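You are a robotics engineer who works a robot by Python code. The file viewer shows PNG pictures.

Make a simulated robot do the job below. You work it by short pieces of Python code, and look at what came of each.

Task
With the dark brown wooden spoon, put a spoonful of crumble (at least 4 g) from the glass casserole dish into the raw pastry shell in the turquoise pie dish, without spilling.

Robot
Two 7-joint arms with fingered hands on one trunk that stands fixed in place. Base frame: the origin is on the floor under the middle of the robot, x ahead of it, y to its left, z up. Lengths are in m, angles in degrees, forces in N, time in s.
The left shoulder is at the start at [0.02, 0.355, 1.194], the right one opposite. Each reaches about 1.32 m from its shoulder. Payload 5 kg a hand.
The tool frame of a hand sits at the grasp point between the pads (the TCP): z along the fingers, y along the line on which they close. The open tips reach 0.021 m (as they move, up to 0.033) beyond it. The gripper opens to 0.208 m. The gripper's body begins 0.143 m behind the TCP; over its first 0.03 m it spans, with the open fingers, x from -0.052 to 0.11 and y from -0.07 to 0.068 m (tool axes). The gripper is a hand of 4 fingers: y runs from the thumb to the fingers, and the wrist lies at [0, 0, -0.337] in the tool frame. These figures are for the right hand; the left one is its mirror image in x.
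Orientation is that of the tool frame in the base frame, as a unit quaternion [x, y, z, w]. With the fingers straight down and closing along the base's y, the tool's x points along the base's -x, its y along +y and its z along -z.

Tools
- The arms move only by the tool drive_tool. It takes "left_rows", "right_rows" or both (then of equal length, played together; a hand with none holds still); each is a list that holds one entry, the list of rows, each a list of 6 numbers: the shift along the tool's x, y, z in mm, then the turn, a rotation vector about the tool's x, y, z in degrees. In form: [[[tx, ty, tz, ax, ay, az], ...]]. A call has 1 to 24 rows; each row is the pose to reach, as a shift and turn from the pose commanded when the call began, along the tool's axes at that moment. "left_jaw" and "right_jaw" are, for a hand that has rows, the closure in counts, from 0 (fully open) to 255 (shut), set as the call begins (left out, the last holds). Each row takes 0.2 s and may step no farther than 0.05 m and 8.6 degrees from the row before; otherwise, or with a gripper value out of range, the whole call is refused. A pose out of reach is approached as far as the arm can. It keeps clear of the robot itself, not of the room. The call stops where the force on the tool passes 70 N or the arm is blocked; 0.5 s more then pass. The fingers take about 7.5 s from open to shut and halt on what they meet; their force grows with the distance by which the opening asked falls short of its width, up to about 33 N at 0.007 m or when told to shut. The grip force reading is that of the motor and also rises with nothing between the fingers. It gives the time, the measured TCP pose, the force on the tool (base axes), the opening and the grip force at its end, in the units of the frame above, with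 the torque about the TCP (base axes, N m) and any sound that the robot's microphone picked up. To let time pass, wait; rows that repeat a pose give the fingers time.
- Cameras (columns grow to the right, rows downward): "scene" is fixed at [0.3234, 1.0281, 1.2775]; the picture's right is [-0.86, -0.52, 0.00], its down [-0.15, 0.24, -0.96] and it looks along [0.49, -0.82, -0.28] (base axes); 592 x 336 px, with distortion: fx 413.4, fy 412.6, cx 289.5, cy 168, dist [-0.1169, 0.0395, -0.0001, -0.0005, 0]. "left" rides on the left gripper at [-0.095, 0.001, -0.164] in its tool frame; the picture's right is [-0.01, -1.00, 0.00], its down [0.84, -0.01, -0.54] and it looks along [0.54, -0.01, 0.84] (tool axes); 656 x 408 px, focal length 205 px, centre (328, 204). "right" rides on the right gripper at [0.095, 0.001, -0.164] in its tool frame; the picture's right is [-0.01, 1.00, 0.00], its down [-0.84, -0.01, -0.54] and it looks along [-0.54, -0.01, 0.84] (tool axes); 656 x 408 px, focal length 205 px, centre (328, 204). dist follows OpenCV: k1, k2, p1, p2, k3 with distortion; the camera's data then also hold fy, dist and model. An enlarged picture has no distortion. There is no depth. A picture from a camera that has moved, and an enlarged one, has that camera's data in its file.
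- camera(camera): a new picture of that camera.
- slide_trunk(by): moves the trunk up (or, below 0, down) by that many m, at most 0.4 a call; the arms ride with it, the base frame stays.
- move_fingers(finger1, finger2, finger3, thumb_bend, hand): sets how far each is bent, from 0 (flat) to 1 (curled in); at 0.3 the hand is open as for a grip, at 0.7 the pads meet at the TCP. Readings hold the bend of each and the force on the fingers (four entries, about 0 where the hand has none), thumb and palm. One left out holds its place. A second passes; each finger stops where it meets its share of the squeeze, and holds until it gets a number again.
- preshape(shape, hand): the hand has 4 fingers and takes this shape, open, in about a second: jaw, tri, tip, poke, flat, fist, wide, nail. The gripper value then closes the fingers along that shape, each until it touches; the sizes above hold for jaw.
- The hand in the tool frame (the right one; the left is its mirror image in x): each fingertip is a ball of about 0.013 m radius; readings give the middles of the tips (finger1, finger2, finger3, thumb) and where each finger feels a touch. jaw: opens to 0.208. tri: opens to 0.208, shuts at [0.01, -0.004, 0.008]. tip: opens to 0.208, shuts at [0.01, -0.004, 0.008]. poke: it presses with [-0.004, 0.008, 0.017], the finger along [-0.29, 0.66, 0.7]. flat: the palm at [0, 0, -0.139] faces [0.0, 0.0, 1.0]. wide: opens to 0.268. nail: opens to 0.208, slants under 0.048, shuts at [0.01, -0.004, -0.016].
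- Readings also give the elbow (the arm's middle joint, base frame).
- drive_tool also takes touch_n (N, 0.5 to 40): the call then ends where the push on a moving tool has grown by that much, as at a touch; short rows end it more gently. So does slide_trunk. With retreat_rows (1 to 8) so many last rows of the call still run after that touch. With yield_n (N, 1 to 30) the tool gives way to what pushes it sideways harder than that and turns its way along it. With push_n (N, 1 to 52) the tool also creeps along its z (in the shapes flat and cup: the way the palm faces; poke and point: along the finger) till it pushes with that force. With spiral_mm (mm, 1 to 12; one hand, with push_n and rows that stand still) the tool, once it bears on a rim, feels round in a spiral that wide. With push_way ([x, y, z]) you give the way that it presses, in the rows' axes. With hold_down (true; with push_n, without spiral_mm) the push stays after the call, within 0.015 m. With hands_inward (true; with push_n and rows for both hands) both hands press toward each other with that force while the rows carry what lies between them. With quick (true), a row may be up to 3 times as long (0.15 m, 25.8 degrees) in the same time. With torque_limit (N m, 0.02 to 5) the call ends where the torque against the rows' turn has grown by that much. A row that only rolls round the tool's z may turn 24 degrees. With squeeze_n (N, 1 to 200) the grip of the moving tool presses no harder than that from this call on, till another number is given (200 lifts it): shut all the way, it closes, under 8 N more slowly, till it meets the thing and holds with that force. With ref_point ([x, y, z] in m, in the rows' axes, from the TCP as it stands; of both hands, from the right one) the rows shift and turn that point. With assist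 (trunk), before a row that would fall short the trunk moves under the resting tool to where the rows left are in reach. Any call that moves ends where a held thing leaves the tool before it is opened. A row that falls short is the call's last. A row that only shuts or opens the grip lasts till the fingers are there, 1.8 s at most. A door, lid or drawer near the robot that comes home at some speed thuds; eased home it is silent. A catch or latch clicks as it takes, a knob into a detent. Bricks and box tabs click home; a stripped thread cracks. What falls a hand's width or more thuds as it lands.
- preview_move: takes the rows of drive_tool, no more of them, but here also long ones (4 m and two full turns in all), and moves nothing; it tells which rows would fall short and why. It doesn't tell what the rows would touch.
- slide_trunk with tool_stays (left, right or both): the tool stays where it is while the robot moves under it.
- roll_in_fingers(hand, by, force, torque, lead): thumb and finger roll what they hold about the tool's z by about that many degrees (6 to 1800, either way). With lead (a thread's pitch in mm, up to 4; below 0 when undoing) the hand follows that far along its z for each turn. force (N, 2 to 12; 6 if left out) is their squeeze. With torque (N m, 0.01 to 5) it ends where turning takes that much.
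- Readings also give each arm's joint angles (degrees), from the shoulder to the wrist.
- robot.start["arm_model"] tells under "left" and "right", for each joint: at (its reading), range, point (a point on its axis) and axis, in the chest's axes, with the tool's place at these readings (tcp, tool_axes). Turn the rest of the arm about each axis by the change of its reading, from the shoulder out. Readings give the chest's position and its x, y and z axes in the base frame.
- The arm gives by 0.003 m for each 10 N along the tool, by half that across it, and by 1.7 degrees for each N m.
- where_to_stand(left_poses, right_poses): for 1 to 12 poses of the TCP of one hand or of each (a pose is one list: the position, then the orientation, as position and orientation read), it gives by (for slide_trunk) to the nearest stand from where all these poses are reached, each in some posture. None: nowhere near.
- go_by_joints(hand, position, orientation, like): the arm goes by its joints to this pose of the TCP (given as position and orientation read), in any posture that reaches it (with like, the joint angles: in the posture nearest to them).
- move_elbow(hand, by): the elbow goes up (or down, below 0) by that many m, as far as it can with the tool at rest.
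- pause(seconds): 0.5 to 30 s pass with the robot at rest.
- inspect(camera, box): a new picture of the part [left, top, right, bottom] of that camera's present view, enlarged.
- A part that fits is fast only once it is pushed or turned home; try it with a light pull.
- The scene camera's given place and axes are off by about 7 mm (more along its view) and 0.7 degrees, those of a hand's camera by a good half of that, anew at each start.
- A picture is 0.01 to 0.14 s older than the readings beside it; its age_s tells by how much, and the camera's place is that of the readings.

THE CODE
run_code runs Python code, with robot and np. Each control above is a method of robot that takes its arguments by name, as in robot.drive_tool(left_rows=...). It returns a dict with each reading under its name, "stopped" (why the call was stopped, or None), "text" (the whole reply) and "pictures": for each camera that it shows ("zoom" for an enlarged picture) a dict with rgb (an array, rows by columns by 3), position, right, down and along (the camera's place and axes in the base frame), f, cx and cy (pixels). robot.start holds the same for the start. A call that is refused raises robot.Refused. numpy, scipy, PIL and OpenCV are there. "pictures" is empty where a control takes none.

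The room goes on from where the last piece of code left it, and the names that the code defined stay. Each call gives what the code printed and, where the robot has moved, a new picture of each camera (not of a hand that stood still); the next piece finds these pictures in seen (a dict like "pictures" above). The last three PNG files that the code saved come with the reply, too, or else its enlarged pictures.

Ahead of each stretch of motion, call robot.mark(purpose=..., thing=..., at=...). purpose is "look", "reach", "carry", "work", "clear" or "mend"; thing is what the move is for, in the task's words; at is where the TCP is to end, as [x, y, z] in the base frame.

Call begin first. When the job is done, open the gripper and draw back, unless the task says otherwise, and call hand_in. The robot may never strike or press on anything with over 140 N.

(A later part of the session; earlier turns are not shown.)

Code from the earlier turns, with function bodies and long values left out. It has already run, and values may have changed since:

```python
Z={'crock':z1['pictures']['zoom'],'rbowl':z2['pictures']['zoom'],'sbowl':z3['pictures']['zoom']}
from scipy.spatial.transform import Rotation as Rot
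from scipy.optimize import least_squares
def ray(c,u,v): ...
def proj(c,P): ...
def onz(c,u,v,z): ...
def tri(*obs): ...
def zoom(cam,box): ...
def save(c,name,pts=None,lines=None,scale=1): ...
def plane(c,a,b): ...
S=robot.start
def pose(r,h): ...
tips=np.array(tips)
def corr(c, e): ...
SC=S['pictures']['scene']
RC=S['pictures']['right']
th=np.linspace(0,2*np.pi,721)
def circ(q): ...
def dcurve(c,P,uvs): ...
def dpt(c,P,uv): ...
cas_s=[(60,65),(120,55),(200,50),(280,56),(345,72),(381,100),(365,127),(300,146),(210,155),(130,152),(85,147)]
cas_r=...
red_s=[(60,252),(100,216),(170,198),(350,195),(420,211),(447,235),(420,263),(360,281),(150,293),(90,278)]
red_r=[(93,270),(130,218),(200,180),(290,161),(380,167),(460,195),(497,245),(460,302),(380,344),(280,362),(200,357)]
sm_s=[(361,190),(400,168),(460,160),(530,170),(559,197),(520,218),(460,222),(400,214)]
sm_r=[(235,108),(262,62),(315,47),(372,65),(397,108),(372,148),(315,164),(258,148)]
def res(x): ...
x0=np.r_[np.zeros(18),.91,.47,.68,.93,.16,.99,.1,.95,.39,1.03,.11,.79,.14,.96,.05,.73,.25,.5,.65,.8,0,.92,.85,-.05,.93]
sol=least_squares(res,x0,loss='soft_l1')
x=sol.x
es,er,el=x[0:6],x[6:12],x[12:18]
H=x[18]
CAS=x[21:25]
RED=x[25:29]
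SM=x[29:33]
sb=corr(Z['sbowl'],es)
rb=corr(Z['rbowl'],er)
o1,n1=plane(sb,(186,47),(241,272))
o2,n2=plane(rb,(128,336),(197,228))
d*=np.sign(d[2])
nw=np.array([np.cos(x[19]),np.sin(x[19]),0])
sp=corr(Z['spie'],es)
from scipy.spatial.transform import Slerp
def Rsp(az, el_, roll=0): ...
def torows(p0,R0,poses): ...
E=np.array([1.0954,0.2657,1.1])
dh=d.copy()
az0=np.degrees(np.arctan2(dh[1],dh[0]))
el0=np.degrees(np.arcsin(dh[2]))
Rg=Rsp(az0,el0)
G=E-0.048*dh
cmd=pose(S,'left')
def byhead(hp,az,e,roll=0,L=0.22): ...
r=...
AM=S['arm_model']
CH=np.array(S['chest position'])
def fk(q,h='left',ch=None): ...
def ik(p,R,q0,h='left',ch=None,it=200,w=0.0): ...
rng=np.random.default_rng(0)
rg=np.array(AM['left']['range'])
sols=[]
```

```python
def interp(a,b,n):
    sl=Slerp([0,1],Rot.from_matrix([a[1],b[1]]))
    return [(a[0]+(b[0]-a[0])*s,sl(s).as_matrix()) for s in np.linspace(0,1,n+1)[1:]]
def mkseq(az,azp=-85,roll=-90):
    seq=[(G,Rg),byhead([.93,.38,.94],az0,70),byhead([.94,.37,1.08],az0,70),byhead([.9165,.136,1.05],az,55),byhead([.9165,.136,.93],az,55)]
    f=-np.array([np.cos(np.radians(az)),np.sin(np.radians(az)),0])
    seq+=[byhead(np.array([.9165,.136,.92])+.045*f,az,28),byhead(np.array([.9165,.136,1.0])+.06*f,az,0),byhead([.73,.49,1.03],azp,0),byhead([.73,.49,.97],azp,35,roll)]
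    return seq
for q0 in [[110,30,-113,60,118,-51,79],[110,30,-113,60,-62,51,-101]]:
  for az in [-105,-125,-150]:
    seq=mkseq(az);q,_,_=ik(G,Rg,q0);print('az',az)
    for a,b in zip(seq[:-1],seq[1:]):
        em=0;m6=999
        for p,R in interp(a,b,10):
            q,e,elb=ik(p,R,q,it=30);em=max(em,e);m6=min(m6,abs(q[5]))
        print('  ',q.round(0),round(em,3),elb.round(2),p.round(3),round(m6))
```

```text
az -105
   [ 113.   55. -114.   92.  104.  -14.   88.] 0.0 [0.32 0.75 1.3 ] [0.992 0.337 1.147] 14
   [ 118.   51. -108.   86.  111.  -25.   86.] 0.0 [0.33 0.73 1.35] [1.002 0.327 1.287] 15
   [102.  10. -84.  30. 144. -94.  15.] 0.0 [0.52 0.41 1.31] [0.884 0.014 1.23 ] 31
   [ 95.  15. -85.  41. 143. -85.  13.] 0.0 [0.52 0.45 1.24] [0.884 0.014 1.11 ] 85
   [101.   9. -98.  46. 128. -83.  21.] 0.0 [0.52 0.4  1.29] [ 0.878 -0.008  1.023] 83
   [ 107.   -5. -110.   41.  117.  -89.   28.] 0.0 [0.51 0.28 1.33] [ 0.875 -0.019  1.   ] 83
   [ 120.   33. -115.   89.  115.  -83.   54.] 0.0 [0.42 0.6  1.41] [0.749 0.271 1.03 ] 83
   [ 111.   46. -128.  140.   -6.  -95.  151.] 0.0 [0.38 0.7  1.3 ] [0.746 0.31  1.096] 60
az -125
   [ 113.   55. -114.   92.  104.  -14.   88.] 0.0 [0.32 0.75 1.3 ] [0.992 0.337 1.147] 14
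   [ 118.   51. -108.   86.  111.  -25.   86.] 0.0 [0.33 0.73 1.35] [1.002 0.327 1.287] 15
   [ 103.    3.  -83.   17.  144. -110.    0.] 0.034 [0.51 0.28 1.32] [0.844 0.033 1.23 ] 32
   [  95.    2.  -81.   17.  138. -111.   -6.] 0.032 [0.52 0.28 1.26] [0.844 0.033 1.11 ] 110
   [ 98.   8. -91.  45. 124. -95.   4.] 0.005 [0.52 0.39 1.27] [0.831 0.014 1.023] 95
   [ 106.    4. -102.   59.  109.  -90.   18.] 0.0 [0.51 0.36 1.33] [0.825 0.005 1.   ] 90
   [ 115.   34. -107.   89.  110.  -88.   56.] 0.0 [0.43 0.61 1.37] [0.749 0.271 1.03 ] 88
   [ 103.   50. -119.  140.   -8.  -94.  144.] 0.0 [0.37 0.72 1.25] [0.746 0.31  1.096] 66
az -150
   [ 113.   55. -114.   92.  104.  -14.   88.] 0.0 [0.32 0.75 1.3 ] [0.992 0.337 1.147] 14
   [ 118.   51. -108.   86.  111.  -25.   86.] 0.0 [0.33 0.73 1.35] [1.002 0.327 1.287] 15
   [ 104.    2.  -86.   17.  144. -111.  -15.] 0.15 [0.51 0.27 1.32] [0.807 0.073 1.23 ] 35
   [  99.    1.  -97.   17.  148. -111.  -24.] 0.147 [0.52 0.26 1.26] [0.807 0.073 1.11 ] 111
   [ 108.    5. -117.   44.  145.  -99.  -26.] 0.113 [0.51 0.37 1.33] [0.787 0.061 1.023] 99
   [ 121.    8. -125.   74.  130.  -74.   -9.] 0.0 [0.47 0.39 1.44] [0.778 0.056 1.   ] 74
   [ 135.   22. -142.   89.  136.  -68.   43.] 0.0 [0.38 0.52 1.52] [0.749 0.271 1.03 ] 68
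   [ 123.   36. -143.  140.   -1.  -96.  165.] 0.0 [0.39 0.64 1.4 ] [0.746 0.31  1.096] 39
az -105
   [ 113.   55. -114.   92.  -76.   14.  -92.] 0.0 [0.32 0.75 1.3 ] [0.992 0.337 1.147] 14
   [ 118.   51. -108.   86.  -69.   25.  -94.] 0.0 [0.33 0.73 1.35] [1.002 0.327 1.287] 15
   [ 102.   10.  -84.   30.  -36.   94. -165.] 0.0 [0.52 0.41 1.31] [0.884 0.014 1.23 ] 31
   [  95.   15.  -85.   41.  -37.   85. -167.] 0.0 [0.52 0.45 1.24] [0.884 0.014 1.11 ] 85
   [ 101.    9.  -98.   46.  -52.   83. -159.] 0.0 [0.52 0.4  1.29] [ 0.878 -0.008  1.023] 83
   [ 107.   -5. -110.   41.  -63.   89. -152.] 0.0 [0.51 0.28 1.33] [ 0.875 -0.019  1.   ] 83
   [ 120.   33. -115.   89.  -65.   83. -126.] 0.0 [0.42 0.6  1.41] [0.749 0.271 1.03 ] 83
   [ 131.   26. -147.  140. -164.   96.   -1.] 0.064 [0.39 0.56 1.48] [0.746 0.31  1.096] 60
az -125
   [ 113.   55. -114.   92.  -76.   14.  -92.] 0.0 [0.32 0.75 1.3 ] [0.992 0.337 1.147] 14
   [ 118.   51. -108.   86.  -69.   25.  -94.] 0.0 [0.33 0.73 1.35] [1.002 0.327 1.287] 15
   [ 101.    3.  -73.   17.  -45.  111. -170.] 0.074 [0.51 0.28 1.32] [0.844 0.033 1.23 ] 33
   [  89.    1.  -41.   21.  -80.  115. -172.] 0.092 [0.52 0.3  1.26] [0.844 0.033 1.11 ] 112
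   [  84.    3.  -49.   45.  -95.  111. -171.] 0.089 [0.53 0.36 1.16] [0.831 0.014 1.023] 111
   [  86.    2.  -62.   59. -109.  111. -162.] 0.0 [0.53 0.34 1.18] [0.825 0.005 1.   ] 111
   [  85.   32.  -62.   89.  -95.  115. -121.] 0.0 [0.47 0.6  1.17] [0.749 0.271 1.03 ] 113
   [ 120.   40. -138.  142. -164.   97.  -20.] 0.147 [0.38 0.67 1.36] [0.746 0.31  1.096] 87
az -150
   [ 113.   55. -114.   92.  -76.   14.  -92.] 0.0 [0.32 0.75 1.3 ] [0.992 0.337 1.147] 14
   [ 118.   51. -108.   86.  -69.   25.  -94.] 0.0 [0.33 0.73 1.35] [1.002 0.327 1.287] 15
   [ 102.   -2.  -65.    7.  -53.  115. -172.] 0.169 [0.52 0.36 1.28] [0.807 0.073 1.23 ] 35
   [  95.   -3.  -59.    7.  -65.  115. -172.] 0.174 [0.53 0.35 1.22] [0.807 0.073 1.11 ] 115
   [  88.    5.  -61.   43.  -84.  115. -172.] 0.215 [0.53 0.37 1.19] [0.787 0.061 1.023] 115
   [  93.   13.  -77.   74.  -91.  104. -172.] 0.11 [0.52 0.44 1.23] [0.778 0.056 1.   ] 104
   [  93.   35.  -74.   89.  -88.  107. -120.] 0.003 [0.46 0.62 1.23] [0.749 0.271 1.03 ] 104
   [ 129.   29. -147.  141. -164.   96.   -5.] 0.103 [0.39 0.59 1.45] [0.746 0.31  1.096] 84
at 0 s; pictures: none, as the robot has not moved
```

```python
FL=np.diag([-1.,-1,1])
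def Rr(az,e,roll): return Rsp(az,e,roll)@FL
def byheadR(hp,az,e,roll,L=0.22):
    R=Rr(az,e,roll);return np.array(hp)+L*R[:,0],R
spout=tri((sb,255,184),(rb,63,318));print('spout',spout,(E-spout[0])@dh, ((E-circ(RED))@dh).min())
cmdR=pose(S,'right')
for r0 in [-45,-55,-65]:
    az=-70
    Rg=Rr(az0,el0,r0)
    f=-np.array([np.cos(np.radians(az)),np.sin(np.radians(az)),0])
    seq=[(G-0.08*Rg[:,2],Rg),(G,Rg),byheadR([.93,.38,.94],az0,70,r0),byheadR([.94,.37,1.08],az0,70,r0),byheadR([.9165,.136,1.05],az,55,r0),byheadR([.9165,.136,.93],az,55,r0),
      byheadR(np.array([.9165,.136,.915])+.04*f,az,30,r0),byheadR(np.array([.9165,.136,1.0])+.05*f,az,3,r0),byheadR([.73,.49,1.03],-60,3,r0),byheadR([.73,.49,.97],-60,25,r0),byheadR([.73,.49,.97],-60,40,r0-85)]
    r=robot.preview_move(right_rows=[torows(*cmdR,seq)]);print(r0,r['text'], 'turn',np.degrees(Rot.from_matrix(cmdR[1].T@Rg).magnitude()))
    q=np.array(S['right_joint angles']);seq=[cmdR]+seq
    for a,b in zip(seq[:-1],seq[1:]):
        em=0;m6=999
        for p,R in interp(a,b,15):
            q,e,elb=ik(p,R,q,'right',it=30);em=max(em,e);m6=min(m6,abs(q[5]))
        print('  ',q.round(0),round(em,3),'elb',elb.round(2),'tcp',p.round(3),'wr',(p-.337*R[:,2]).round(2),round(m6))
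```

```text
spout (array([1.0278, 0.2823, 1.0235]), [np.float64(4.721933029597433e-06), np.float64(4.721933029627604e-06)]) 0.0983289259836425 0.11341159916404815
-45 right hand would fall short: row 2, 3, 4, 5 (row 2: joint 7 at its end (1 is at the shoulder); short by 0.026 m and 0.0 degrees; another posture of the arm reaches the last pose; with assist the robot looks for a place from which the rows are in reach)
right fingertips at the last pose, as now bent (base frame): [[0.923, 0.318, 1.067], [0.9, 0.357, 1.03], [0.714, 0.381, 1.166], [0.735, 0.342, 1.204]] turn 146.67063050818345
   [ 103.   -6.  -97.   59.   60.  -51. -170.] 0.0 elb [ 0.51 -0.26  1.3 ] tcp [1.003 0.261 1.115] wr [0.75 0.15 1.3 ] 51
   [ 106.  -19. -122.   38.   90.  -34. -172.] 0.034 elb [ 0.48 -0.16  1.31] tcp [1.064 0.287 1.07 ] wr [0.81 0.18 1.26] 34
   [ 114.  -23. -125.   55.   48.  -50. -152.] 0.015 elb [ 0.45 -0.13  1.36] tcp [0.992 0.337 1.147] wr [0.67 0.27 1.23] 33
   [ 120.  -21. -119.   50.   59.  -48. -167.] 0.0 elb [ 0.43 -0.14  1.41] tcp [1.002 0.327 1.287] wr [0.68 0.26 1.37] 48
   [ 126.   -5. -120.   75.   67.  -77. -141.] 0.0 elb [ 0.44 -0.28  1.48] tcp [0.96  0.017 1.23 ] wr [0.67 0.12 1.37] 50
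   [ 120.   -7. -125.   79.   61.  -76. -132.] 0.0 elb [ 0.47 -0.27  1.43] tcp [0.96  0.017 1.11 ] wr [0.67 0.12 1.25] 76
   [ 114.    5. -120.   83.   62.  -64. -122.] 0.0 elb [ 0.49 -0.37  1.39] tcp [ 0.968 -0.005  1.025] wr [0.7  0.03 1.23] 64
   [ 109.   18. -112.   85.   69.  -49. -120.] 0.0 elb [ 0.49 -0.48  1.34] tcp [ 0.975 -0.023  1.012] wr [ 0.75 -0.09  1.25] 49
   [ 110.   -7. -105.   76.   72.  -55. -116.] 0.0 elb [ 0.49 -0.25  1.36] tcp [0.84  0.3   1.042] wr [0.63 0.19 1.28] 49
   [ 116.  -19. -111.   69.   71.  -66. -123.] 0.0 elb [ 0.45 -0.16  1.39] tcp [0.83  0.317 1.063] wr [0.57 0.29 1.28] 55
   [  99.  -10. -136.   76.  -51.  -72.  -58.] 0.0 elb [ 0.52 -0.24  1.25] tcp [0.814 0.344 1.111] wr [0.66 0.09 0.95] 58
-55 right hand would fall short: row 11 (row 11: the arm would meet the robot's body; short by 0.056 m and 279.0 degrees; another posture of the arm reaches the last pose; with assist the robot looks for a place from which the rows are in reach)
right fingertips at the last pose, as now bent (base frame): [[0.929, 0.334, 1.079], [0.907, 0.372, 1.042], [0.705, 0.366, 1.156], [0.726, 0.327, 1.193]] turn 151.29591177122865
   [ 103.    0. -103.   68.   53.  -38. -160.] 0.0 elb [ 0.52 -0.32  1.3 ] tcp [1.004 0.25  1.106] wr [0.75 0.09 1.26] 38
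   [  99.   -9. -105.   48.   63.  -30. -172.] 0.0 elb [ 0.51 -0.24  1.26] tcp [1.064 0.287 1.07 ] wr [0.81 0.13 1.22] 30
   [ 107.  -13. -113.   63.   29.  -46. -153.] 0.0 elb [ 0.49 -0.2   1.32] tcp [0.992 0.337 1.147] wr [0.69 0.21 1.21] 31
   [ 115.  -13. -109.   59.   43.  -43. -165.] 0.0 elb [ 0.47 -0.21  1.39] tcp [1.002 0.327 1.287] wr [0.7  0.2  1.35] 43
   [ 119.    5. -110.   85.   48.  -79. -140.] 0.0 elb [ 0.48 -0.36  1.43] tcp [0.96  0.017 1.23 ] wr [0.65 0.07 1.34] 46
   [ 112.    3. -114.   88.   41.  -79. -132.] 0.0 elb [ 0.5  -0.35  1.37] tcp [0.96  0.017 1.11 ] wr [0.65 0.07 1.22] 79
   [ 104.   13. -109.   91.   41.  -68. -120.] 0.0 elb [ 0.51 -0.44  1.31] tcp [ 0.968 -0.005  1.025] wr [ 0.68 -0.01  1.19] 68
   [  99.   24. -100.   92.   46.  -53. -113.] 0.0 elb [ 0.5  -0.53  1.26] tcp [ 0.975 -0.023  1.012] wr [ 0.71 -0.11  1.2 ] 53
   [ 100.   -3.  -97.   84.   48.  -60. -109.] 0.0 elb [ 0.52 -0.29  1.28] tcp [0.84  0.3   1.042] wr [0.6  0.17 1.23] 54
   [ 106.  -12. -102.   79.   48.  -70. -117.] 0.0 elb [ 0.49 -0.21  1.32] tcp [0.83  0.317 1.063] wr [0.55 0.25 1.24] 61
   [  88.   -6. -125.   65.  -76.  -68.  -53.] 0.0 elb [ 0.52 -0.27  1.15] tcp [0.814 0.344 1.111] wr [0.71 0.09 0.91] 60
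-65 right hand would fall short: row 11 (row 11: the arm would meet the robot's body; short by 0.054 m and 270.0 degrees; another posture of the arm reaches the last pose; with assist the robot looks for a place from which the rows are in reach)
right fingertips at the last pose, as now bent (base frame): [[0.932, 0.348, 1.093], [0.91, 0.387, 1.055], [0.699, 0.351, 1.144], [0.72, 0.312, 1.181]] turn 156.09489383450855
   [ 104.    4. -110.   72.   38.  -24. -143.] 0.0 elb [ 0.52 -0.36  1.3 ] tcp [1.006 0.24  1.097] wr [0.76 0.04 1.21] 24
   [ 102.   -7. -117.   53.   50.  -14. -149.] 0.0 elb [ 0.52 -0.26  1.28] tcp [1.064 0.287 1.07 ] wr [0.82 0.09 1.18] 14
   [ 105.   -8. -113.   67.   17.  -37. -146.] 0.0 elb [ 0.51 -0.25  1.31] tcp [0.992 0.337 1.147] wr [0.71 0.16 1.2 ] 16
   [ 116.   -8. -113.   63.   35.  -31. -156.] 0.0 elb [ 0.48 -0.25  1.4 ] tcp [1.002 0.327 1.287] wr [0.72 0.15 1.34] 31
   [ 119.   10. -113.   93.   39.  -71. -135.] 0.0 elb [ 0.47 -0.41  1.43] tcp [0.96  0.017 1.23 ] wr [0.63 0.02 1.31] 34
   [ 112.    8. -117.   95.   30.  -73. -127.] 0.0 elb [ 0.5  -0.39  1.37] tcp [0.96  0.017 1.11 ] wr [0.63 0.02 1.19] 71
   [ 103.   17. -112.   96.   26.  -64. -111.] 0.0 elb [ 0.51 -0.47  1.29] tcp [ 0.968 -0.005  1.025] wr [ 0.66 -0.04  1.15] 64
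   [  97.   26. -103.   97.   28.  -51. -100.] 0.0 elb [ 0.49 -0.54  1.24] tcp [ 0.975 -0.023  1.012] wr [ 0.68 -0.12  1.15] 51
   [ 98.  -1. -99.  89.  31. -59. -97.] 0.0 elb [ 0.53 -0.31  1.25] tcp [0.84  0.3   1.042] wr [0.57 0.15 1.18] 52
   [ 105.   -9. -105.   86.   35.  -68. -109.] 0.0 elb [ 0.5  -0.24  1.31] tcp [0.83  0.317 1.063] wr [0.54 0.22 1.19] 60
   [  84.  -11. -127.   50.  -86.  -75.  -41.] 0.0 elb [ 0.51 -0.23  1.12] tcp [0.814 0.344 1.111] wr [0.76 0.1  0.89] 60
at 0 s; pictures: scene
```

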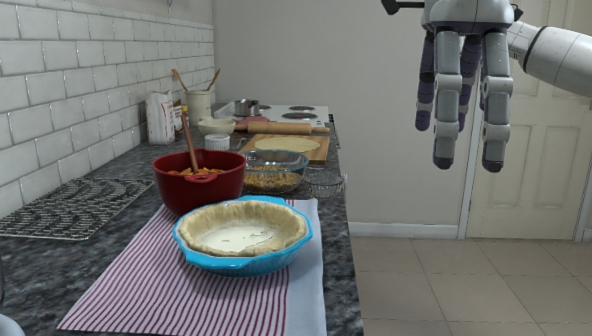

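```python
def prof(n,ramp=0.3):
    t=(np.arange(n)+.5)/n
    v=np.minimum(1,np.minimum(t,1-t)/ramp);s=np.cumsum(v);return s/s[-1]
def swingtwist(R0,R1,s):
    z0,z1=R0[:,2],R1[:,2];ax=np.cross(z0,z1);sn=np.linalg.norm(ax)
    rv=ax/max(sn,1e-9)*np.arctan2(sn,z0@z1)
    Rs=Rot.from_rotvec(rv).as_matrix()@R0;tw=Rot.from_matrix(Rs.T@R1).as_rotvec()
    return Rot.from_rotvec(rv*s).as_matrix()@R0@Rot.from_rotvec(tw*s).as_matrix()
def steps(poses,c=None):
    ps=[c or cmdR]+list(poses)
    return max(np.linalg.norm(b[0]-a[0]) for a,b in zip(ps[:-1],ps[1:])),max(np.degrees(Rot.from_matrix(a[1].T@b[1]).magnitude()) for a,b in zip(ps[:-1],ps[1:]))
LOG=[]
def go(poses,**kw):
    global cmdR,last
    r=robot.drive_tool(right_rows=[torows(*cmdR,poses)],**kw);last=r;LOG.append(r)
    m=pose(r,'right');ep=m[0]-poses[-1][0];er_=np.degrees(Rot.from_matrix(m[1].T@poses[-1][1]).magnitude())
    cmdR=poses[-1] if (r['stopped'] is None and np.linalg.norm(ep)<0.005 and er_<2) else m
    print('t',r['time'],'stopped',r['stopped'],'pos',m[0],'err',ep,round(er_,2))
    for k in r:
        if (k.startswith('right_') and k not in('right_position','right_orientation','right_shape')) or not(k.startswith(('left_','right_','chest a','trunk')) or k in('text','pictures','time','stopped')): print('  ',k,r[k])
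    return r
def prev(poses):
    print(steps(poses),robot.preview_move(right_rows=[torows(*cmdR,poses)])['text'])
r0=-56
G=E-0.042*dh;Rg=Rr(az0,el0,r0)
V1=G-0.19*Rg[:,2]
path1=[(cmdR[0]+(V1-cmdR[0])*s,swingtwist(cmdR[1],Rg,s)) for s in prof(24,0.22)]
prev(path1)
q=np.array(S['right_joint angles'])
for p,R in path1:
    q,e,elb=ik(p,R,q,'right',it=30);print(q.round(0),p.round(3),(p-.337*R[:,2]).round(2))
az=-65;f=-np.array([np.cos(np.radians(az)),np.sin(np.radians(az)),0])
seq=path1[3::4]+[(G,Rg),byheadR([.93,.38,.94],az0,70,r0),byheadR([.94,.37,1.08],az0,75,r0),byheadR([.9165,.136,1.05],az,55,r0),byheadR([.9165,.136,.93],az,55,r0),
      byheadR(np.array([.9165,.136,.915])+.04*f,az,30,r0),byheadR(np.array([.9165,.136,1.0])+.05*f,az,3,r0),byheadR([.73,.49,1.03],-50,3,r0),byheadR([.73,.49,.97],-48,25,r0),byheadR([.73,.49,.97],-45,65,r0-50)]
prev(seq)
```

```text
(np.float64(0.026497390568445366), np.float64(8.534807383814732)) every row is in reach
right fingertips at the last pose, as now bent (base frame): [[0.962, 0.096, 1.097], [0.924, 0.122, 1.061], [0.901, 0.296, 1.212], [0.937, 0.271, 1.249]]
[ 107.   14.  -69.  105.  113. -108.  -12.] [0.469 0.001 1.175] [0.47 0.   1.51]
[ 106.   14.  -69.  105.  112. -108.  -15.] [0.476 0.004 1.175] [0.47 0.   1.51]
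[ 106.   14.  -69.  105.  110. -108.  -19.] [0.488 0.009 1.174] [0.47 0.   1.51]
[ 105.   14.  -69.  105.  107. -107.  -25.] [0.504 0.016 1.174] [ 0.48 -0.    1.51]
[ 105.   13.  -68.  104.  103. -106.  -33.] [0.525 0.025 1.173] [ 0.48 -0.    1.51]
[ 104.   13.  -68.  104.   99. -105.  -43.] [0.549 0.035 1.172] [ 0.49 -0.    1.5 ]
[ 103.   13.  -68.  103.   95. -103.  -52.] [0.574 0.045 1.171] [ 0.5 -0.   1.5]
[ 102.   13.  -68.  103.   92. -101.  -61.] [0.598 0.056 1.17 ] [ 0.51 -0.    1.49]
[102.  14. -69. 102.  88. -99. -70.] [0.623 0.066 1.169] [ 0.52 -0.    1.48]
[101.  14. -70. 102.  84. -96. -79.] [0.647 0.076 1.168] [ 0.53 -0.    1.47]
[101.  14. -70. 101.  81. -93. -88.] [0.671 0.086 1.167] [ 0.54 -0.    1.46]
[100.  14. -71. 101.  78. -90. -97.] [0.696 0.097 1.166] [0.55 0.   1.45]
[ 100.   14.  -73.  100.   74.  -87. -105.] [0.72  0.107 1.165] [0.56 0.   1.44]
[ 100.   14.  -74.   99.   71.  -83. -113.] [0.745 0.117 1.165] [0.57 0.   1.43]
[  99.   14.  -75.   98.   68.  -79. -121.] [0.769 0.127 1.164] [0.58 0.01 1.41]
[  99.   14.  -77.   97.   65.  -75. -128.] [0.793 0.138 1.163] [0.59 0.01 1.4 ]
[  99.   14.  -79.   96.   62.  -71. -136.] [0.818 0.148 1.162] [0.6  0.01 1.38]
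[  99.   14.  -81.   94.   58.  -67. -143.] [0.842 0.158 1.161] [0.62 0.01 1.37]
[  98.   13.  -83.   92.   55.  -62. -149.] [0.867 0.168 1.16 ] [0.63 0.02 1.35]
[  98.   13.  -85.   91.   52.  -59. -154.] [0.887 0.177 1.159] [0.64 0.02 1.33]
[  98.   12.  -86.   89.   49.  -56. -158.] [0.904 0.184 1.158] [0.66 0.03 1.32]
[  98.   12.  -87.   88.   47.  -54. -160.] [0.915 0.189 1.158] [0.66 0.03 1.31]
[  98.   11.  -88.   87.   46.  -52. -162.] [0.922 0.192 1.158] [0.67 0.03 1.31]
[  98.   11.  -88.   87.   46.  -52. -162.] [0.924 0.193 1.158] [0.67 0.03 1.31]
(np.float64(0.36034567545143775), np.float64(64.96910434638656)) right hand would fall short: row 16 (row 16: the arm would meet the robot's body; short by 0.14 m and 280.0 degrees; another posture of the arm reaches the last pose; with assist the robot looks for a place from which the rows are in reach)
right fingertips at the last pose, as now bent (base frame): [[0.903, 0.374, 1.151], [0.886, 0.391, 1.098], [0.698, 0.489, 1.192], [0.714, 0.471, 1.245]]
at 0 s; pictures: scene
```

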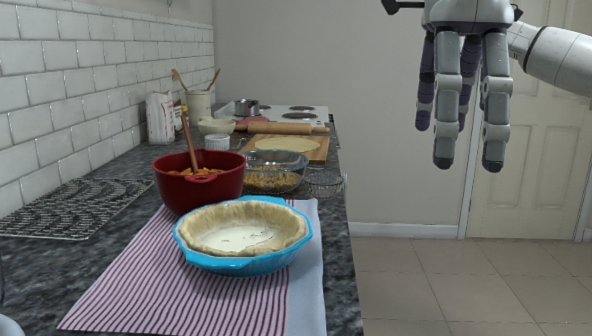

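```python
def torows(p0,R0,poses):
    out=[];pv=np.zeros(3)
    for p,R in poses:
        v=Rot.from_matrix(R0.T@R).as_rotvec(degrees=True);n=np.linalg.norm(v)
        if n>1e-6:
            v2=v*(n-360)/n
            if np.linalg.norm(v2-pv)<np.linalg.norm(v-pv):v=v2
        pv=v;out.append([float(a) for a in np.r_[R0.T@(p-p0)*1000,v]])
    return out
prev(seq)
prev(seq[:-1]+[byheadR([.73,.49,.97],-45,60,r0-75)])
prev(seq[:-1]+[byheadR([.73,.49,.97],-35,85,r0)])
```

```text
(np.float64(0.36034567545143775), np.float64(64.96910434638656)) every row is in reach
right fingertips at the last pose, as now bent (base frame): [[0.903, 0.374, 1.151], [0.886, 0.391, 1.098], [0.698, 0.489, 1.193], [0.714, 0.471, 1.245]]
(np.float64(0.36034567545143775), np.float64(83.5770681594814)) every row is in reach
right fingertips at the last pose, as now bent (base frame): [[0.927, 0.41, 1.146], [0.906, 0.43, 1.096], [0.691, 0.43, 1.183], [0.711, 0.408, 1.234]]
(np.float64(0.36034567545143775), np.float64(61.26380274281221)) right hand would fall short: row 16 (row 16: the arm would meet the robot's body; short by 0.171 m and 56.0 degrees; no clear posture reaches the last pose from here; it does with the tool turned by [2.0, -2.0, 30.0] degrees about the base axes; with assist the robot looks for a place from which the rows are in reach)
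right fingertips at the last pose, as now bent (base frame): [[0.798, 0.372, 1.21], [0.793, 0.375, 1.153], [0.711, 0.591, 1.17], [0.714, 0.589, 1.227]]
at 0 s; pictures: scene
```

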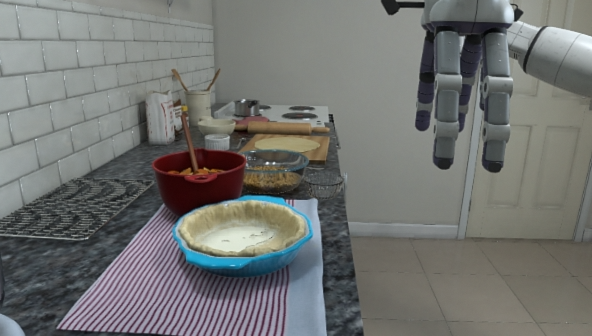

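```python
robot.mark(purpose='reach',thing='dark brown wooden spoon',at=[float(v) for v in G])
r=go(path1,right_jaw=200)
P1=r['pictures'];print(P1.keys())
c=robot.camera(camera='right')['pictures']['right'];V={'v1':c}
print(proj(c,[E,E-.11*dh,spout[0]]))
save(corr(c,er),'a.png',[E,E-.11*dh,spout[0]],[circ(RED),circ(CAS),circ(SM)],scale=2)
```

```text
t 5.3 stopped None pos [0.9249 0.191  1.1589] err [ 0.0004 -0.0017  0.0013] 0.16
   right_contact_force [-0.8, 0.0, -0.4]
   right_torque [0.01, -0.01, -0.01]
   right_gripper_width 0.0457
   right_grip_force 0.1
   right_bend [0.61, 0.61, 0.62, 0.61]
   right_finger forces [0.0, 0.0, 0.0, 0.0, 0.0, 0.0]
   right_fingertips [[0.0287, 0.0351, 0.008], [-0.029, 0.0353, 0.0083], [-0.0286, -0.0342, 0.0079], [0.0283, -0.0356, 0.0089]]
   right_joint angles [103.6, 11.0, -94.7, 86.7, 48.8, -47.8, -157.9]
   right_elbow [0.5128, -0.4177, 1.3101]
   right joints allow a turn about the tool's z of [260.0, -90.0]
   chest position [0.0005, 0.001, 1.1936]
dict_keys([])
[[328.4488 111.6911]
 [329.2459 175.1834]
 [346.0961 171.2788]]
at 5 s; pictures: scene, right, a.png
```

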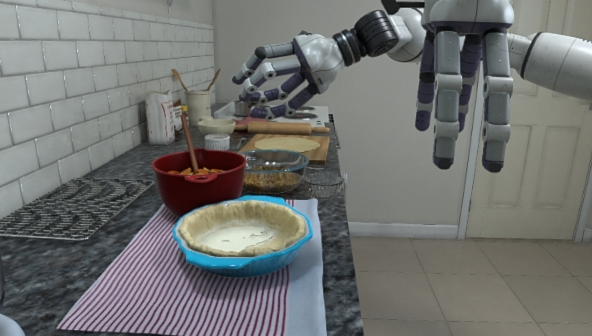

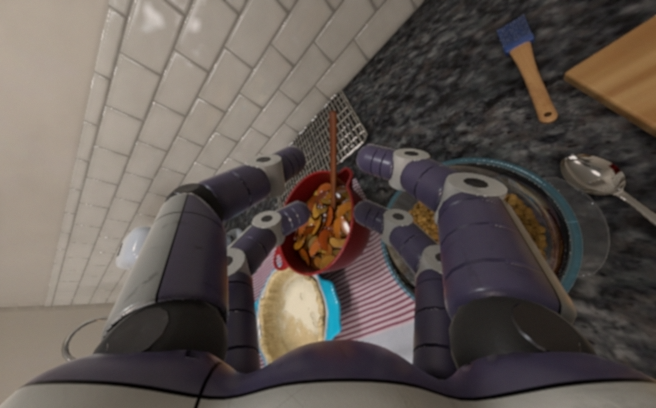

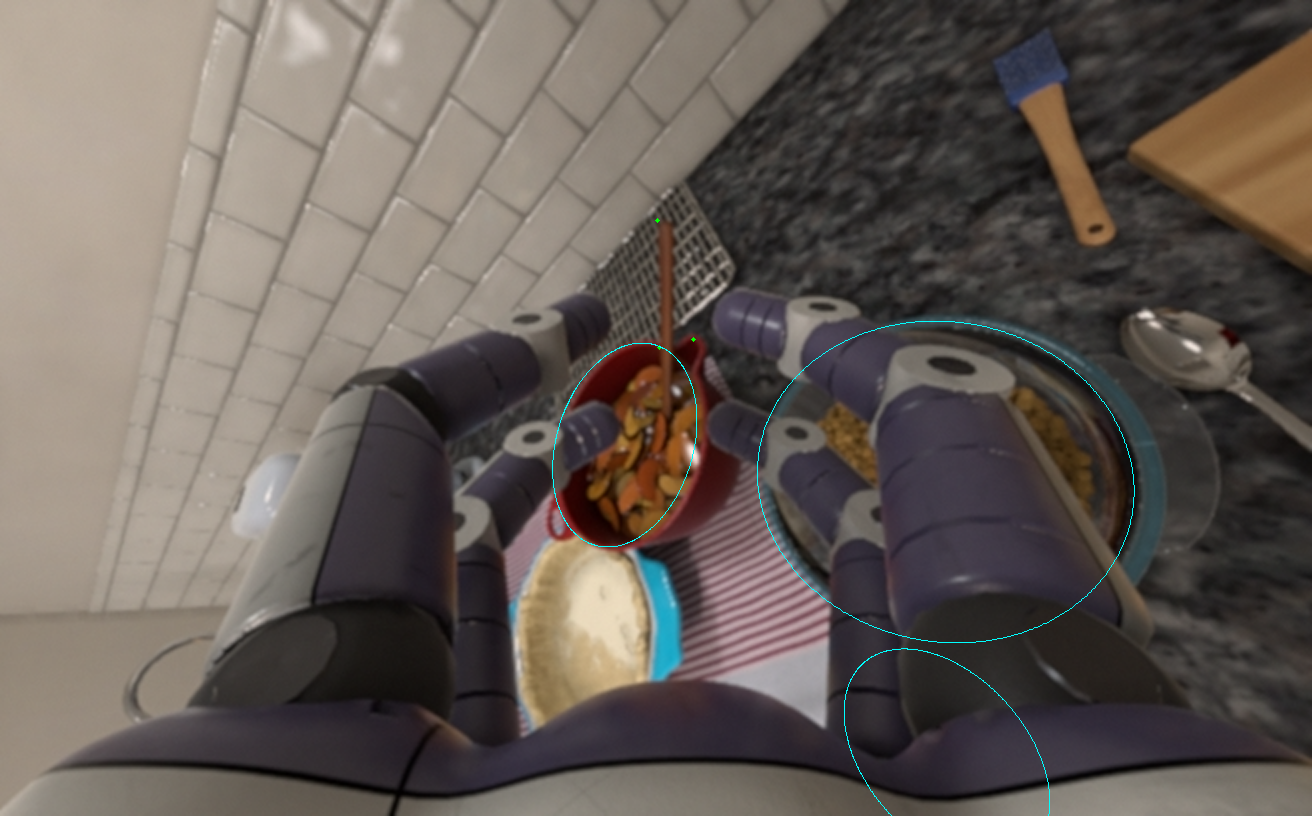

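```python
Z['v1bowl']=zoom('right',[250,100,410,280])
Z['v1cas']=zoom('right',[370,100,656,340])
Z['s1']=zoom('scene',[165,35,335,140])
r1=r
p,R=pose(r,'right');tips1=np.array([p+R@np.array(t) for t in r['right_fingertips']])
save(corr(Z['v1bowl'],er),'a.png',tips1,scale=2)
save(Z['v1cas'],'b.png',scale=2)
save(corr(Z['s1'],es),'c.png',tips1,scale=2)
```

```text
at 5 s; pictures: a.png, b.png, c.png
```

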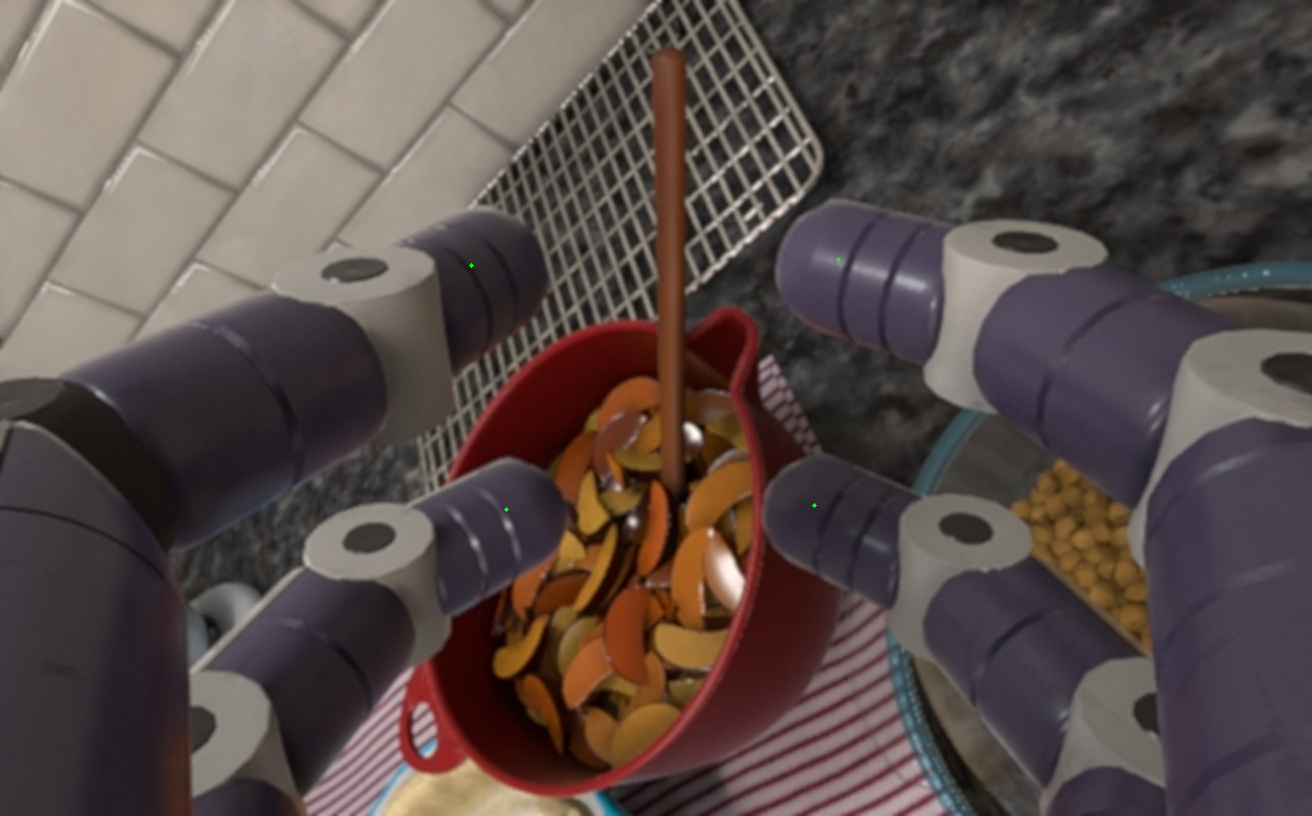

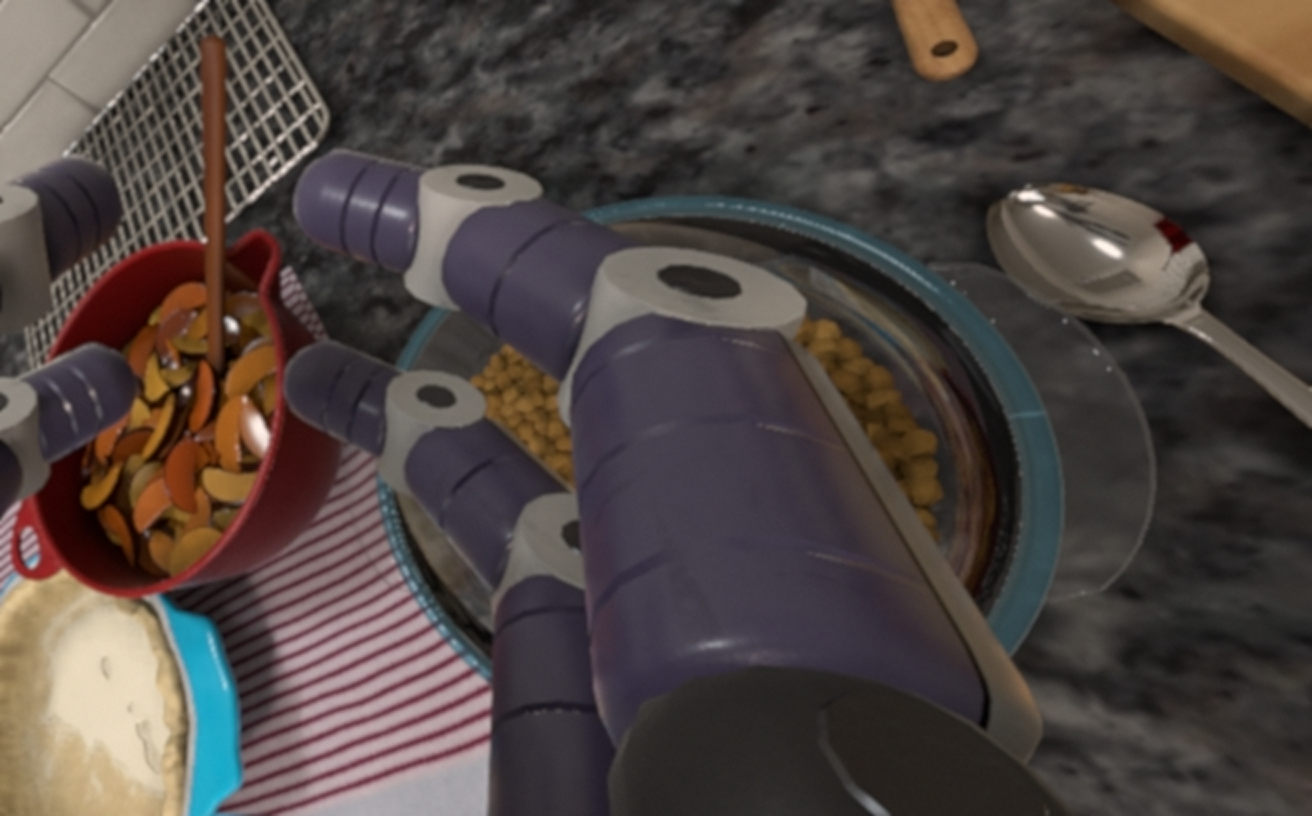

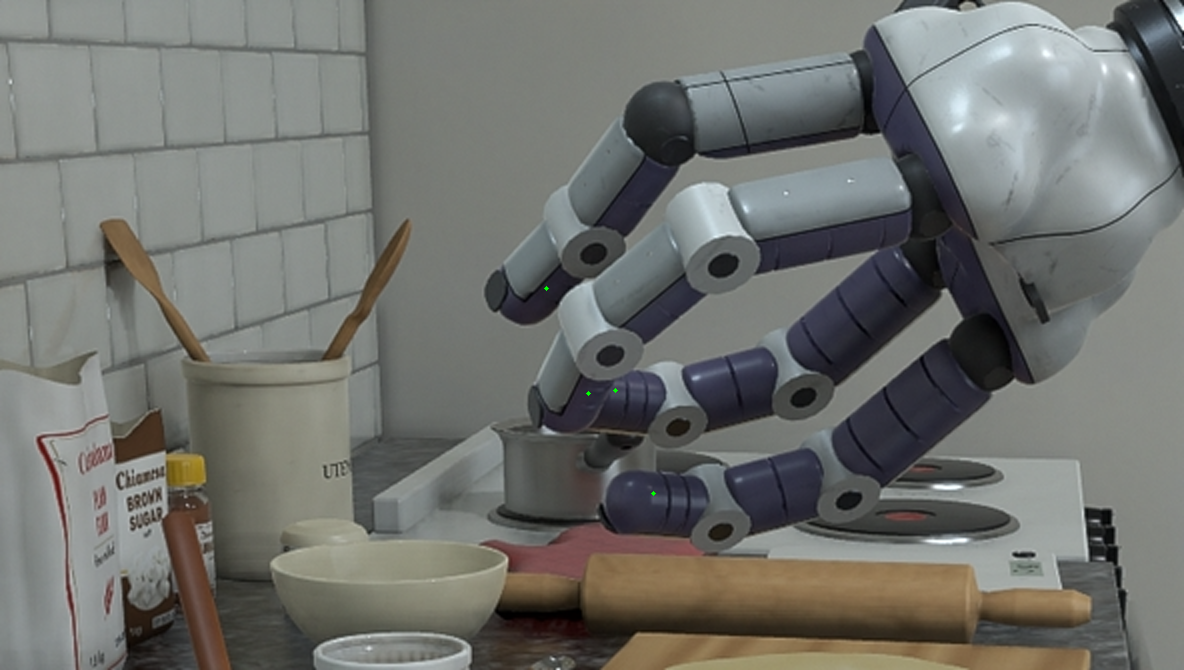

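```python
def h2(L): return [((u+.5)/2-.5,(v+.5)/2-.5) for u,v in L]
red_v1=h2([(452,470),(500,389),(560,340),(620,324),(757,480),(752,580),(715,680),(650,755),(560,790),(480,762),(440,700)])
cas_v1=h2([(610,214),(700,207),(800,222),(900,270),(990,345),(1030,420),(1040,500),(1030,580),(1003,640),(480,665),(420,590),(387,490),(405,365),(435,320)])
OBS=[]  # (cam dict, 's'/'r', 3D point, uv, weight)
for i,uv in [(0,(407,545)),(1,(711,562)),(3,(283,341))]: OBS.append((Z['sfing'],'s',tips[i],h2([uv])[0],.5))
for i,uv in [(3,(526,296)),(2,(562,402)),(1,(637,503))]: OBS.append((Z['s1'],'s',tips1[i],h2([uv])[0],1.5))
for i,uv in [(3,(485,271)),(0,(841,266)),(2,(514,511)),(1,(816,508))]: OBS.append((Z['v1bowl'],'r',tips1[i],h2([uv])[0],.5))
HL=[(Z['sbowl'],'s',[(187,52),(241,272),(215,165)]),(Z['rbowl'],'r',[(128,336),(197,228)]),(Z['v1bowl'],'r',h2([(669.5,70),(671,280),(673,470)]))]
HE=[(Z['sbowl'],'s',(185.5,47)),(Z['v1bowl'],'r',h2([(669.5,49)])[0])]
SPO=[(Z['sbowl'],'s',(255,184)),(Z['rbowl'],'r',(63,318)),(Z['v1bowl'],'r',h2([(738,313)])[0])]
CASO=[(Z['scas'],'s',cas_s),(Z['rcas'],'r',cas_r),(Z['v1cas'],'r',cas_v1)]
REDO=[(Z['sbowl'],'s',red_s),(Z['rbowl'],'r',red_r),(Z['v1bowl'],'r',red_v1)]
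def dirv(a,e):
    a,e=np.radians([a,e]);return np.array([np.cos(a)*np.cos(e),np.sin(a)*np.cos(e),np.sin(e)])
def res(x,verbose=False):
    es,er,el=x[0:6],x[6:12],x[12:18];ee={'s':es,'r':er}
    h,a,w0=x[18:21];cas=x[21:25];red=x[25:29];sm=x[29:33];t1=np.r_[x[33:35],h+.002];t2=np.r_[x[35:37],h+.002]
    n=np.array([np.cos(a),np.sin(a),0]);u=np.array([np.sin(a),-np.cos(a),0])
    edge=np.array([n*w0+u*s+[0,0,h] for s in np.linspace(-0.7,1.0,200)])
    D={}
    D['tips']=sum([list(np.array(dpt(corr(c,ee[k]),P,uv))*w) for c,k,P,uv,w in OBS],[])
    D['cas']=sum([dcurve(corr(c,ee[k]),circ(cas),uv) for c,k,uv in CASO],[])
    D['red']=sum([dcurve(corr(c,ee[k]),circ(red),uv) for c,k,uv in REDO],[])
    D['sm']=list(.5*np.array(dcurve(corr(Z['scas'],es),circ(sm),sm_s)+dcurve(corr(Z['rcas'],er),circ(sm),sm_r)))
    D['towel']=list(np.array(dpt(corr(Z['scas'],es),t1,(431,291))+dpt(corr(Z['rcas'],er),t1,(385,66)))/4)+dpt(corr(Z['ltowel'],el),t2,(121,89))
    D['edge']=list(.5*np.array(dcurve(corr(SC,es),edge[30:],[(364,334),(350,235),(344,185)])+dcurve(corr(RC,er),edge,[(250,230),(325,222),(400,213),(600,191)])+dcurve(corr(Z['ltowel'],el),edge,[(10,245),(300,206),(640,158)])))
    sp=x[37:40];D['spout']=sum([dpt(corr(c,ee[k]),sp,uv) for c,k,uv in SPO],[])
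    bh=x[40:43];D['brush']=dpt(corr(Z['rcas'],er),bh,(43,321))+dpt(corr(Z['v1cas'],er),bh,h2([(944,49)])[0])
    Eh=x[43:46];dd=dirv(*x[46:48]);line=np.array([Eh-dd*s for s in np.linspace(-.01,.2,100)])
    D['hl']=sum([list(1.5*np.array(dcurve(corr(c,ee[k]),line,uv))) for c,k,uv in HL],[])
    D['he']=sum([dpt(corr(c,ee[k]),Eh,uv) for c,k,uv in HE],[])
    if verbose:
        for k in D:print(k,(np.array(D[k])/.0015).round(1))
    r=list(np.array(sum(D.values(),[]))/0.0015)
    r+=list(es[:3]/[.005,.005,.008])+list(es[3:]/.008)+list(er[:3]/.003)+list(er[3:]/.005)+list(el[:3]/.003)+list(el[3:]/.005)
    return np.array(r)
x=np.r_[x[:37],spout[0],.96,0,.91,E,az0,el0]
def refit():
    global x,es,er,el,H,CAS,RED,SM,E,az0,el0,dh,SP
    x=least_squares(res,x,loss='soft_l1',x_scale='jac').x;res(x,True)
    es,er,el=x[0:6],x[6:12],x[12:18];H=x[18];CAS=x[21:25];RED=x[25:29];SM=x[29:33];E=x[43:46];az0,el0=x[46:48];dh=dirv(az0,el0);SP=x[37:40]
    print('es',es,'er',er,'el',el);print('h,a,w',x[18],np.degrees(x[19]),x[20]);print('cas',CAS,'red',RED,'sm',SM,'spout',SP,'brush',x[40:43]);print('E',E,az0,el0,'s spout',(E-SP)@dh)
refit()
```

```text
tips [ 0.6 -0.2 -0.5  0.3 -0.1  0.3 -0.  -0.1  2.8 -0.4 -0.8 -0.5 -0.9  1.1  0.7 -0.5  1.5  0.6  1.9 -0.6]
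cas [ 0.6  0.4  0.7  0.5  0.1 -0.1  1.   0.4  0.2 -0.1  0.2  0.5 -0.5 -0.1  0.6  1.  -0.5  0.3  0.4 -1.   0.5  0.8  0.2  1.1 -0.5 -0.4 -3.3  1.7  0.6
 -4.  -0.8  3.1  0.  -0.9 -1.3  1.7  0. ]
red [-0.2  1.2  1.2 -0.2 -0.6 -0.1  0.4 -0.1  0.5 -0.3 -1.1 -0.7  0.3  0.2 -2.1 -2.2  1.1 -0.4 -0.2 -0.6 -1.3  1.3  2.3  1.2 -1.4 -0.8  1.2  2.7  1.3
 -0.9 -0.1 -0.3]
sm [-0.  -0.5  0.1  0.3  0.1  0.1  0.   0.1 -0.3  0.5  0.3 -0.9 -0.   0.5  0.1 -0.1]
towel [-2.2  3.6 -0.3 -1.  -0.  -0. ]
edge [ 0.1 -0.7 -0.1  0.7 -0.1  0.7 -0.3  0.4  0.2 -1.1]
spout [-1.2 -0.2  1.3  2.7  2.8  0.4]
brush [ 0.6 -0.   0.1 -0.1]
hl [ 0.1  0.  -0.1  0.8  0.8 -0.1 -0.1 -0.9]
he [ 0.4  1.  -0.2 -0.2]
es [ 0.0035 -0.0035  0.0094 -0.0051  0.0085 -0.0063] er [-0.0015  0.0019 -0.0039 -0.0005 -0.0037  0.011 ] el [ 0.0002  0.0015  0.001  -0.0022 -0.0033  0.0068]
h,a,w 0.8935428868012841 25.96796488328842 0.6698622586192928
cas [0.9129 0.1291 0.9809 0.1032] red [0.9413 0.3631 1.028  0.1012] sm [0.7503 0.1288 0.957  0.0503] spout [1.0263 0.275  1.0281] brush [1.0864 0.0145 0.92  ]
E [1.0916 0.2567 1.1009] -35.49791240238504 38.1418764598559 s spout 0.09516081724756237
at 5 s; pictures: none, as the robot has not moved
```

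```python
Rg=Rr(az0,el0,r0);G=E-0.041*dh-0.0065*Rg[:,2]
def lin(a,b,n,ramp=0.4):
    sl=Slerp([0,1],Rot.from_matrix([a[1],b[1]]))
    return [(a[0]+(b[0]-a[0])*s,sl(min(s,1)).as_matrix()) for s in prof(n,ramp)]
pth=lin(cmdR,(G-0.045*Rg[:,2],Rg),8)
prev(pth+[(G,Rg)])
robot.mark(purpose='reach',thing='dark brown wooden spoon',at=[float(v) for v in G])
r=go(pth,right_jaw=212);r2=r
Z['v2']=zoom('right',[240,80,420,260])
Z['s2']=zoom('scene',[150,85,270,175])
p,R=pose(r,'right');tips2=np.array([p+R@np.array(t) for t in r['right_fingertips']])
hl=[E-dh*s for s in (0,.2)]
save(corr(Z['v2'],er),'a.png',list(tips2)+[E,SP],[hl],scale=2)
save(corr(Z['s2'],es),'c.png',list(tips2)+[E,SP],[hl],scale=2)
```

```text
(np.float64(0.04500000000000007), np.float64(0.14464825990919877)) every row is in reach
right fingertips at the last pose, as now bent (base frame): [[1.088, 0.236, 1.071], [1.051, 0.262, 1.035], [1.045, 0.315, 1.081], [1.082, 0.288, 1.117]]
t 7.4 stopped None pos [1.0268 0.2502 1.0994] err [ 0.0007 -0.0008  0.0012] 0.43
   right_contact_force [0.7, 0.3, 1.1]
   right_torque [-0.03, 0.07, -0.02]
   right_gripper_width 0.0359
   right_grip_force 0.0
   right_bend [0.64, 0.64, 0.64, 0.63]
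   right_finger forces [0.0, 0.0, 0.1, 0.0, 0.0, 0.1]
   right_fingertips [[0.0297, 0.0301, 0.0082], [-0.0291, 0.0305, 0.0083], [-0.0288, -0.0294, 0.0082], [0.0299, -0.0306, 0.0077]]
   right_joint angles [100.8, -1.1, -101.3, 63.2, 53.9, -36.0, -163.7]
   right_elbow [0.5239, -0.3088, 1.2836]
   right joints allow a turn about the tool's z of [260.0, -40.0]
   chest position [0.0006, 0.001, 1.194]
at 7 s; pictures: scene, right, a.png, c.png
```

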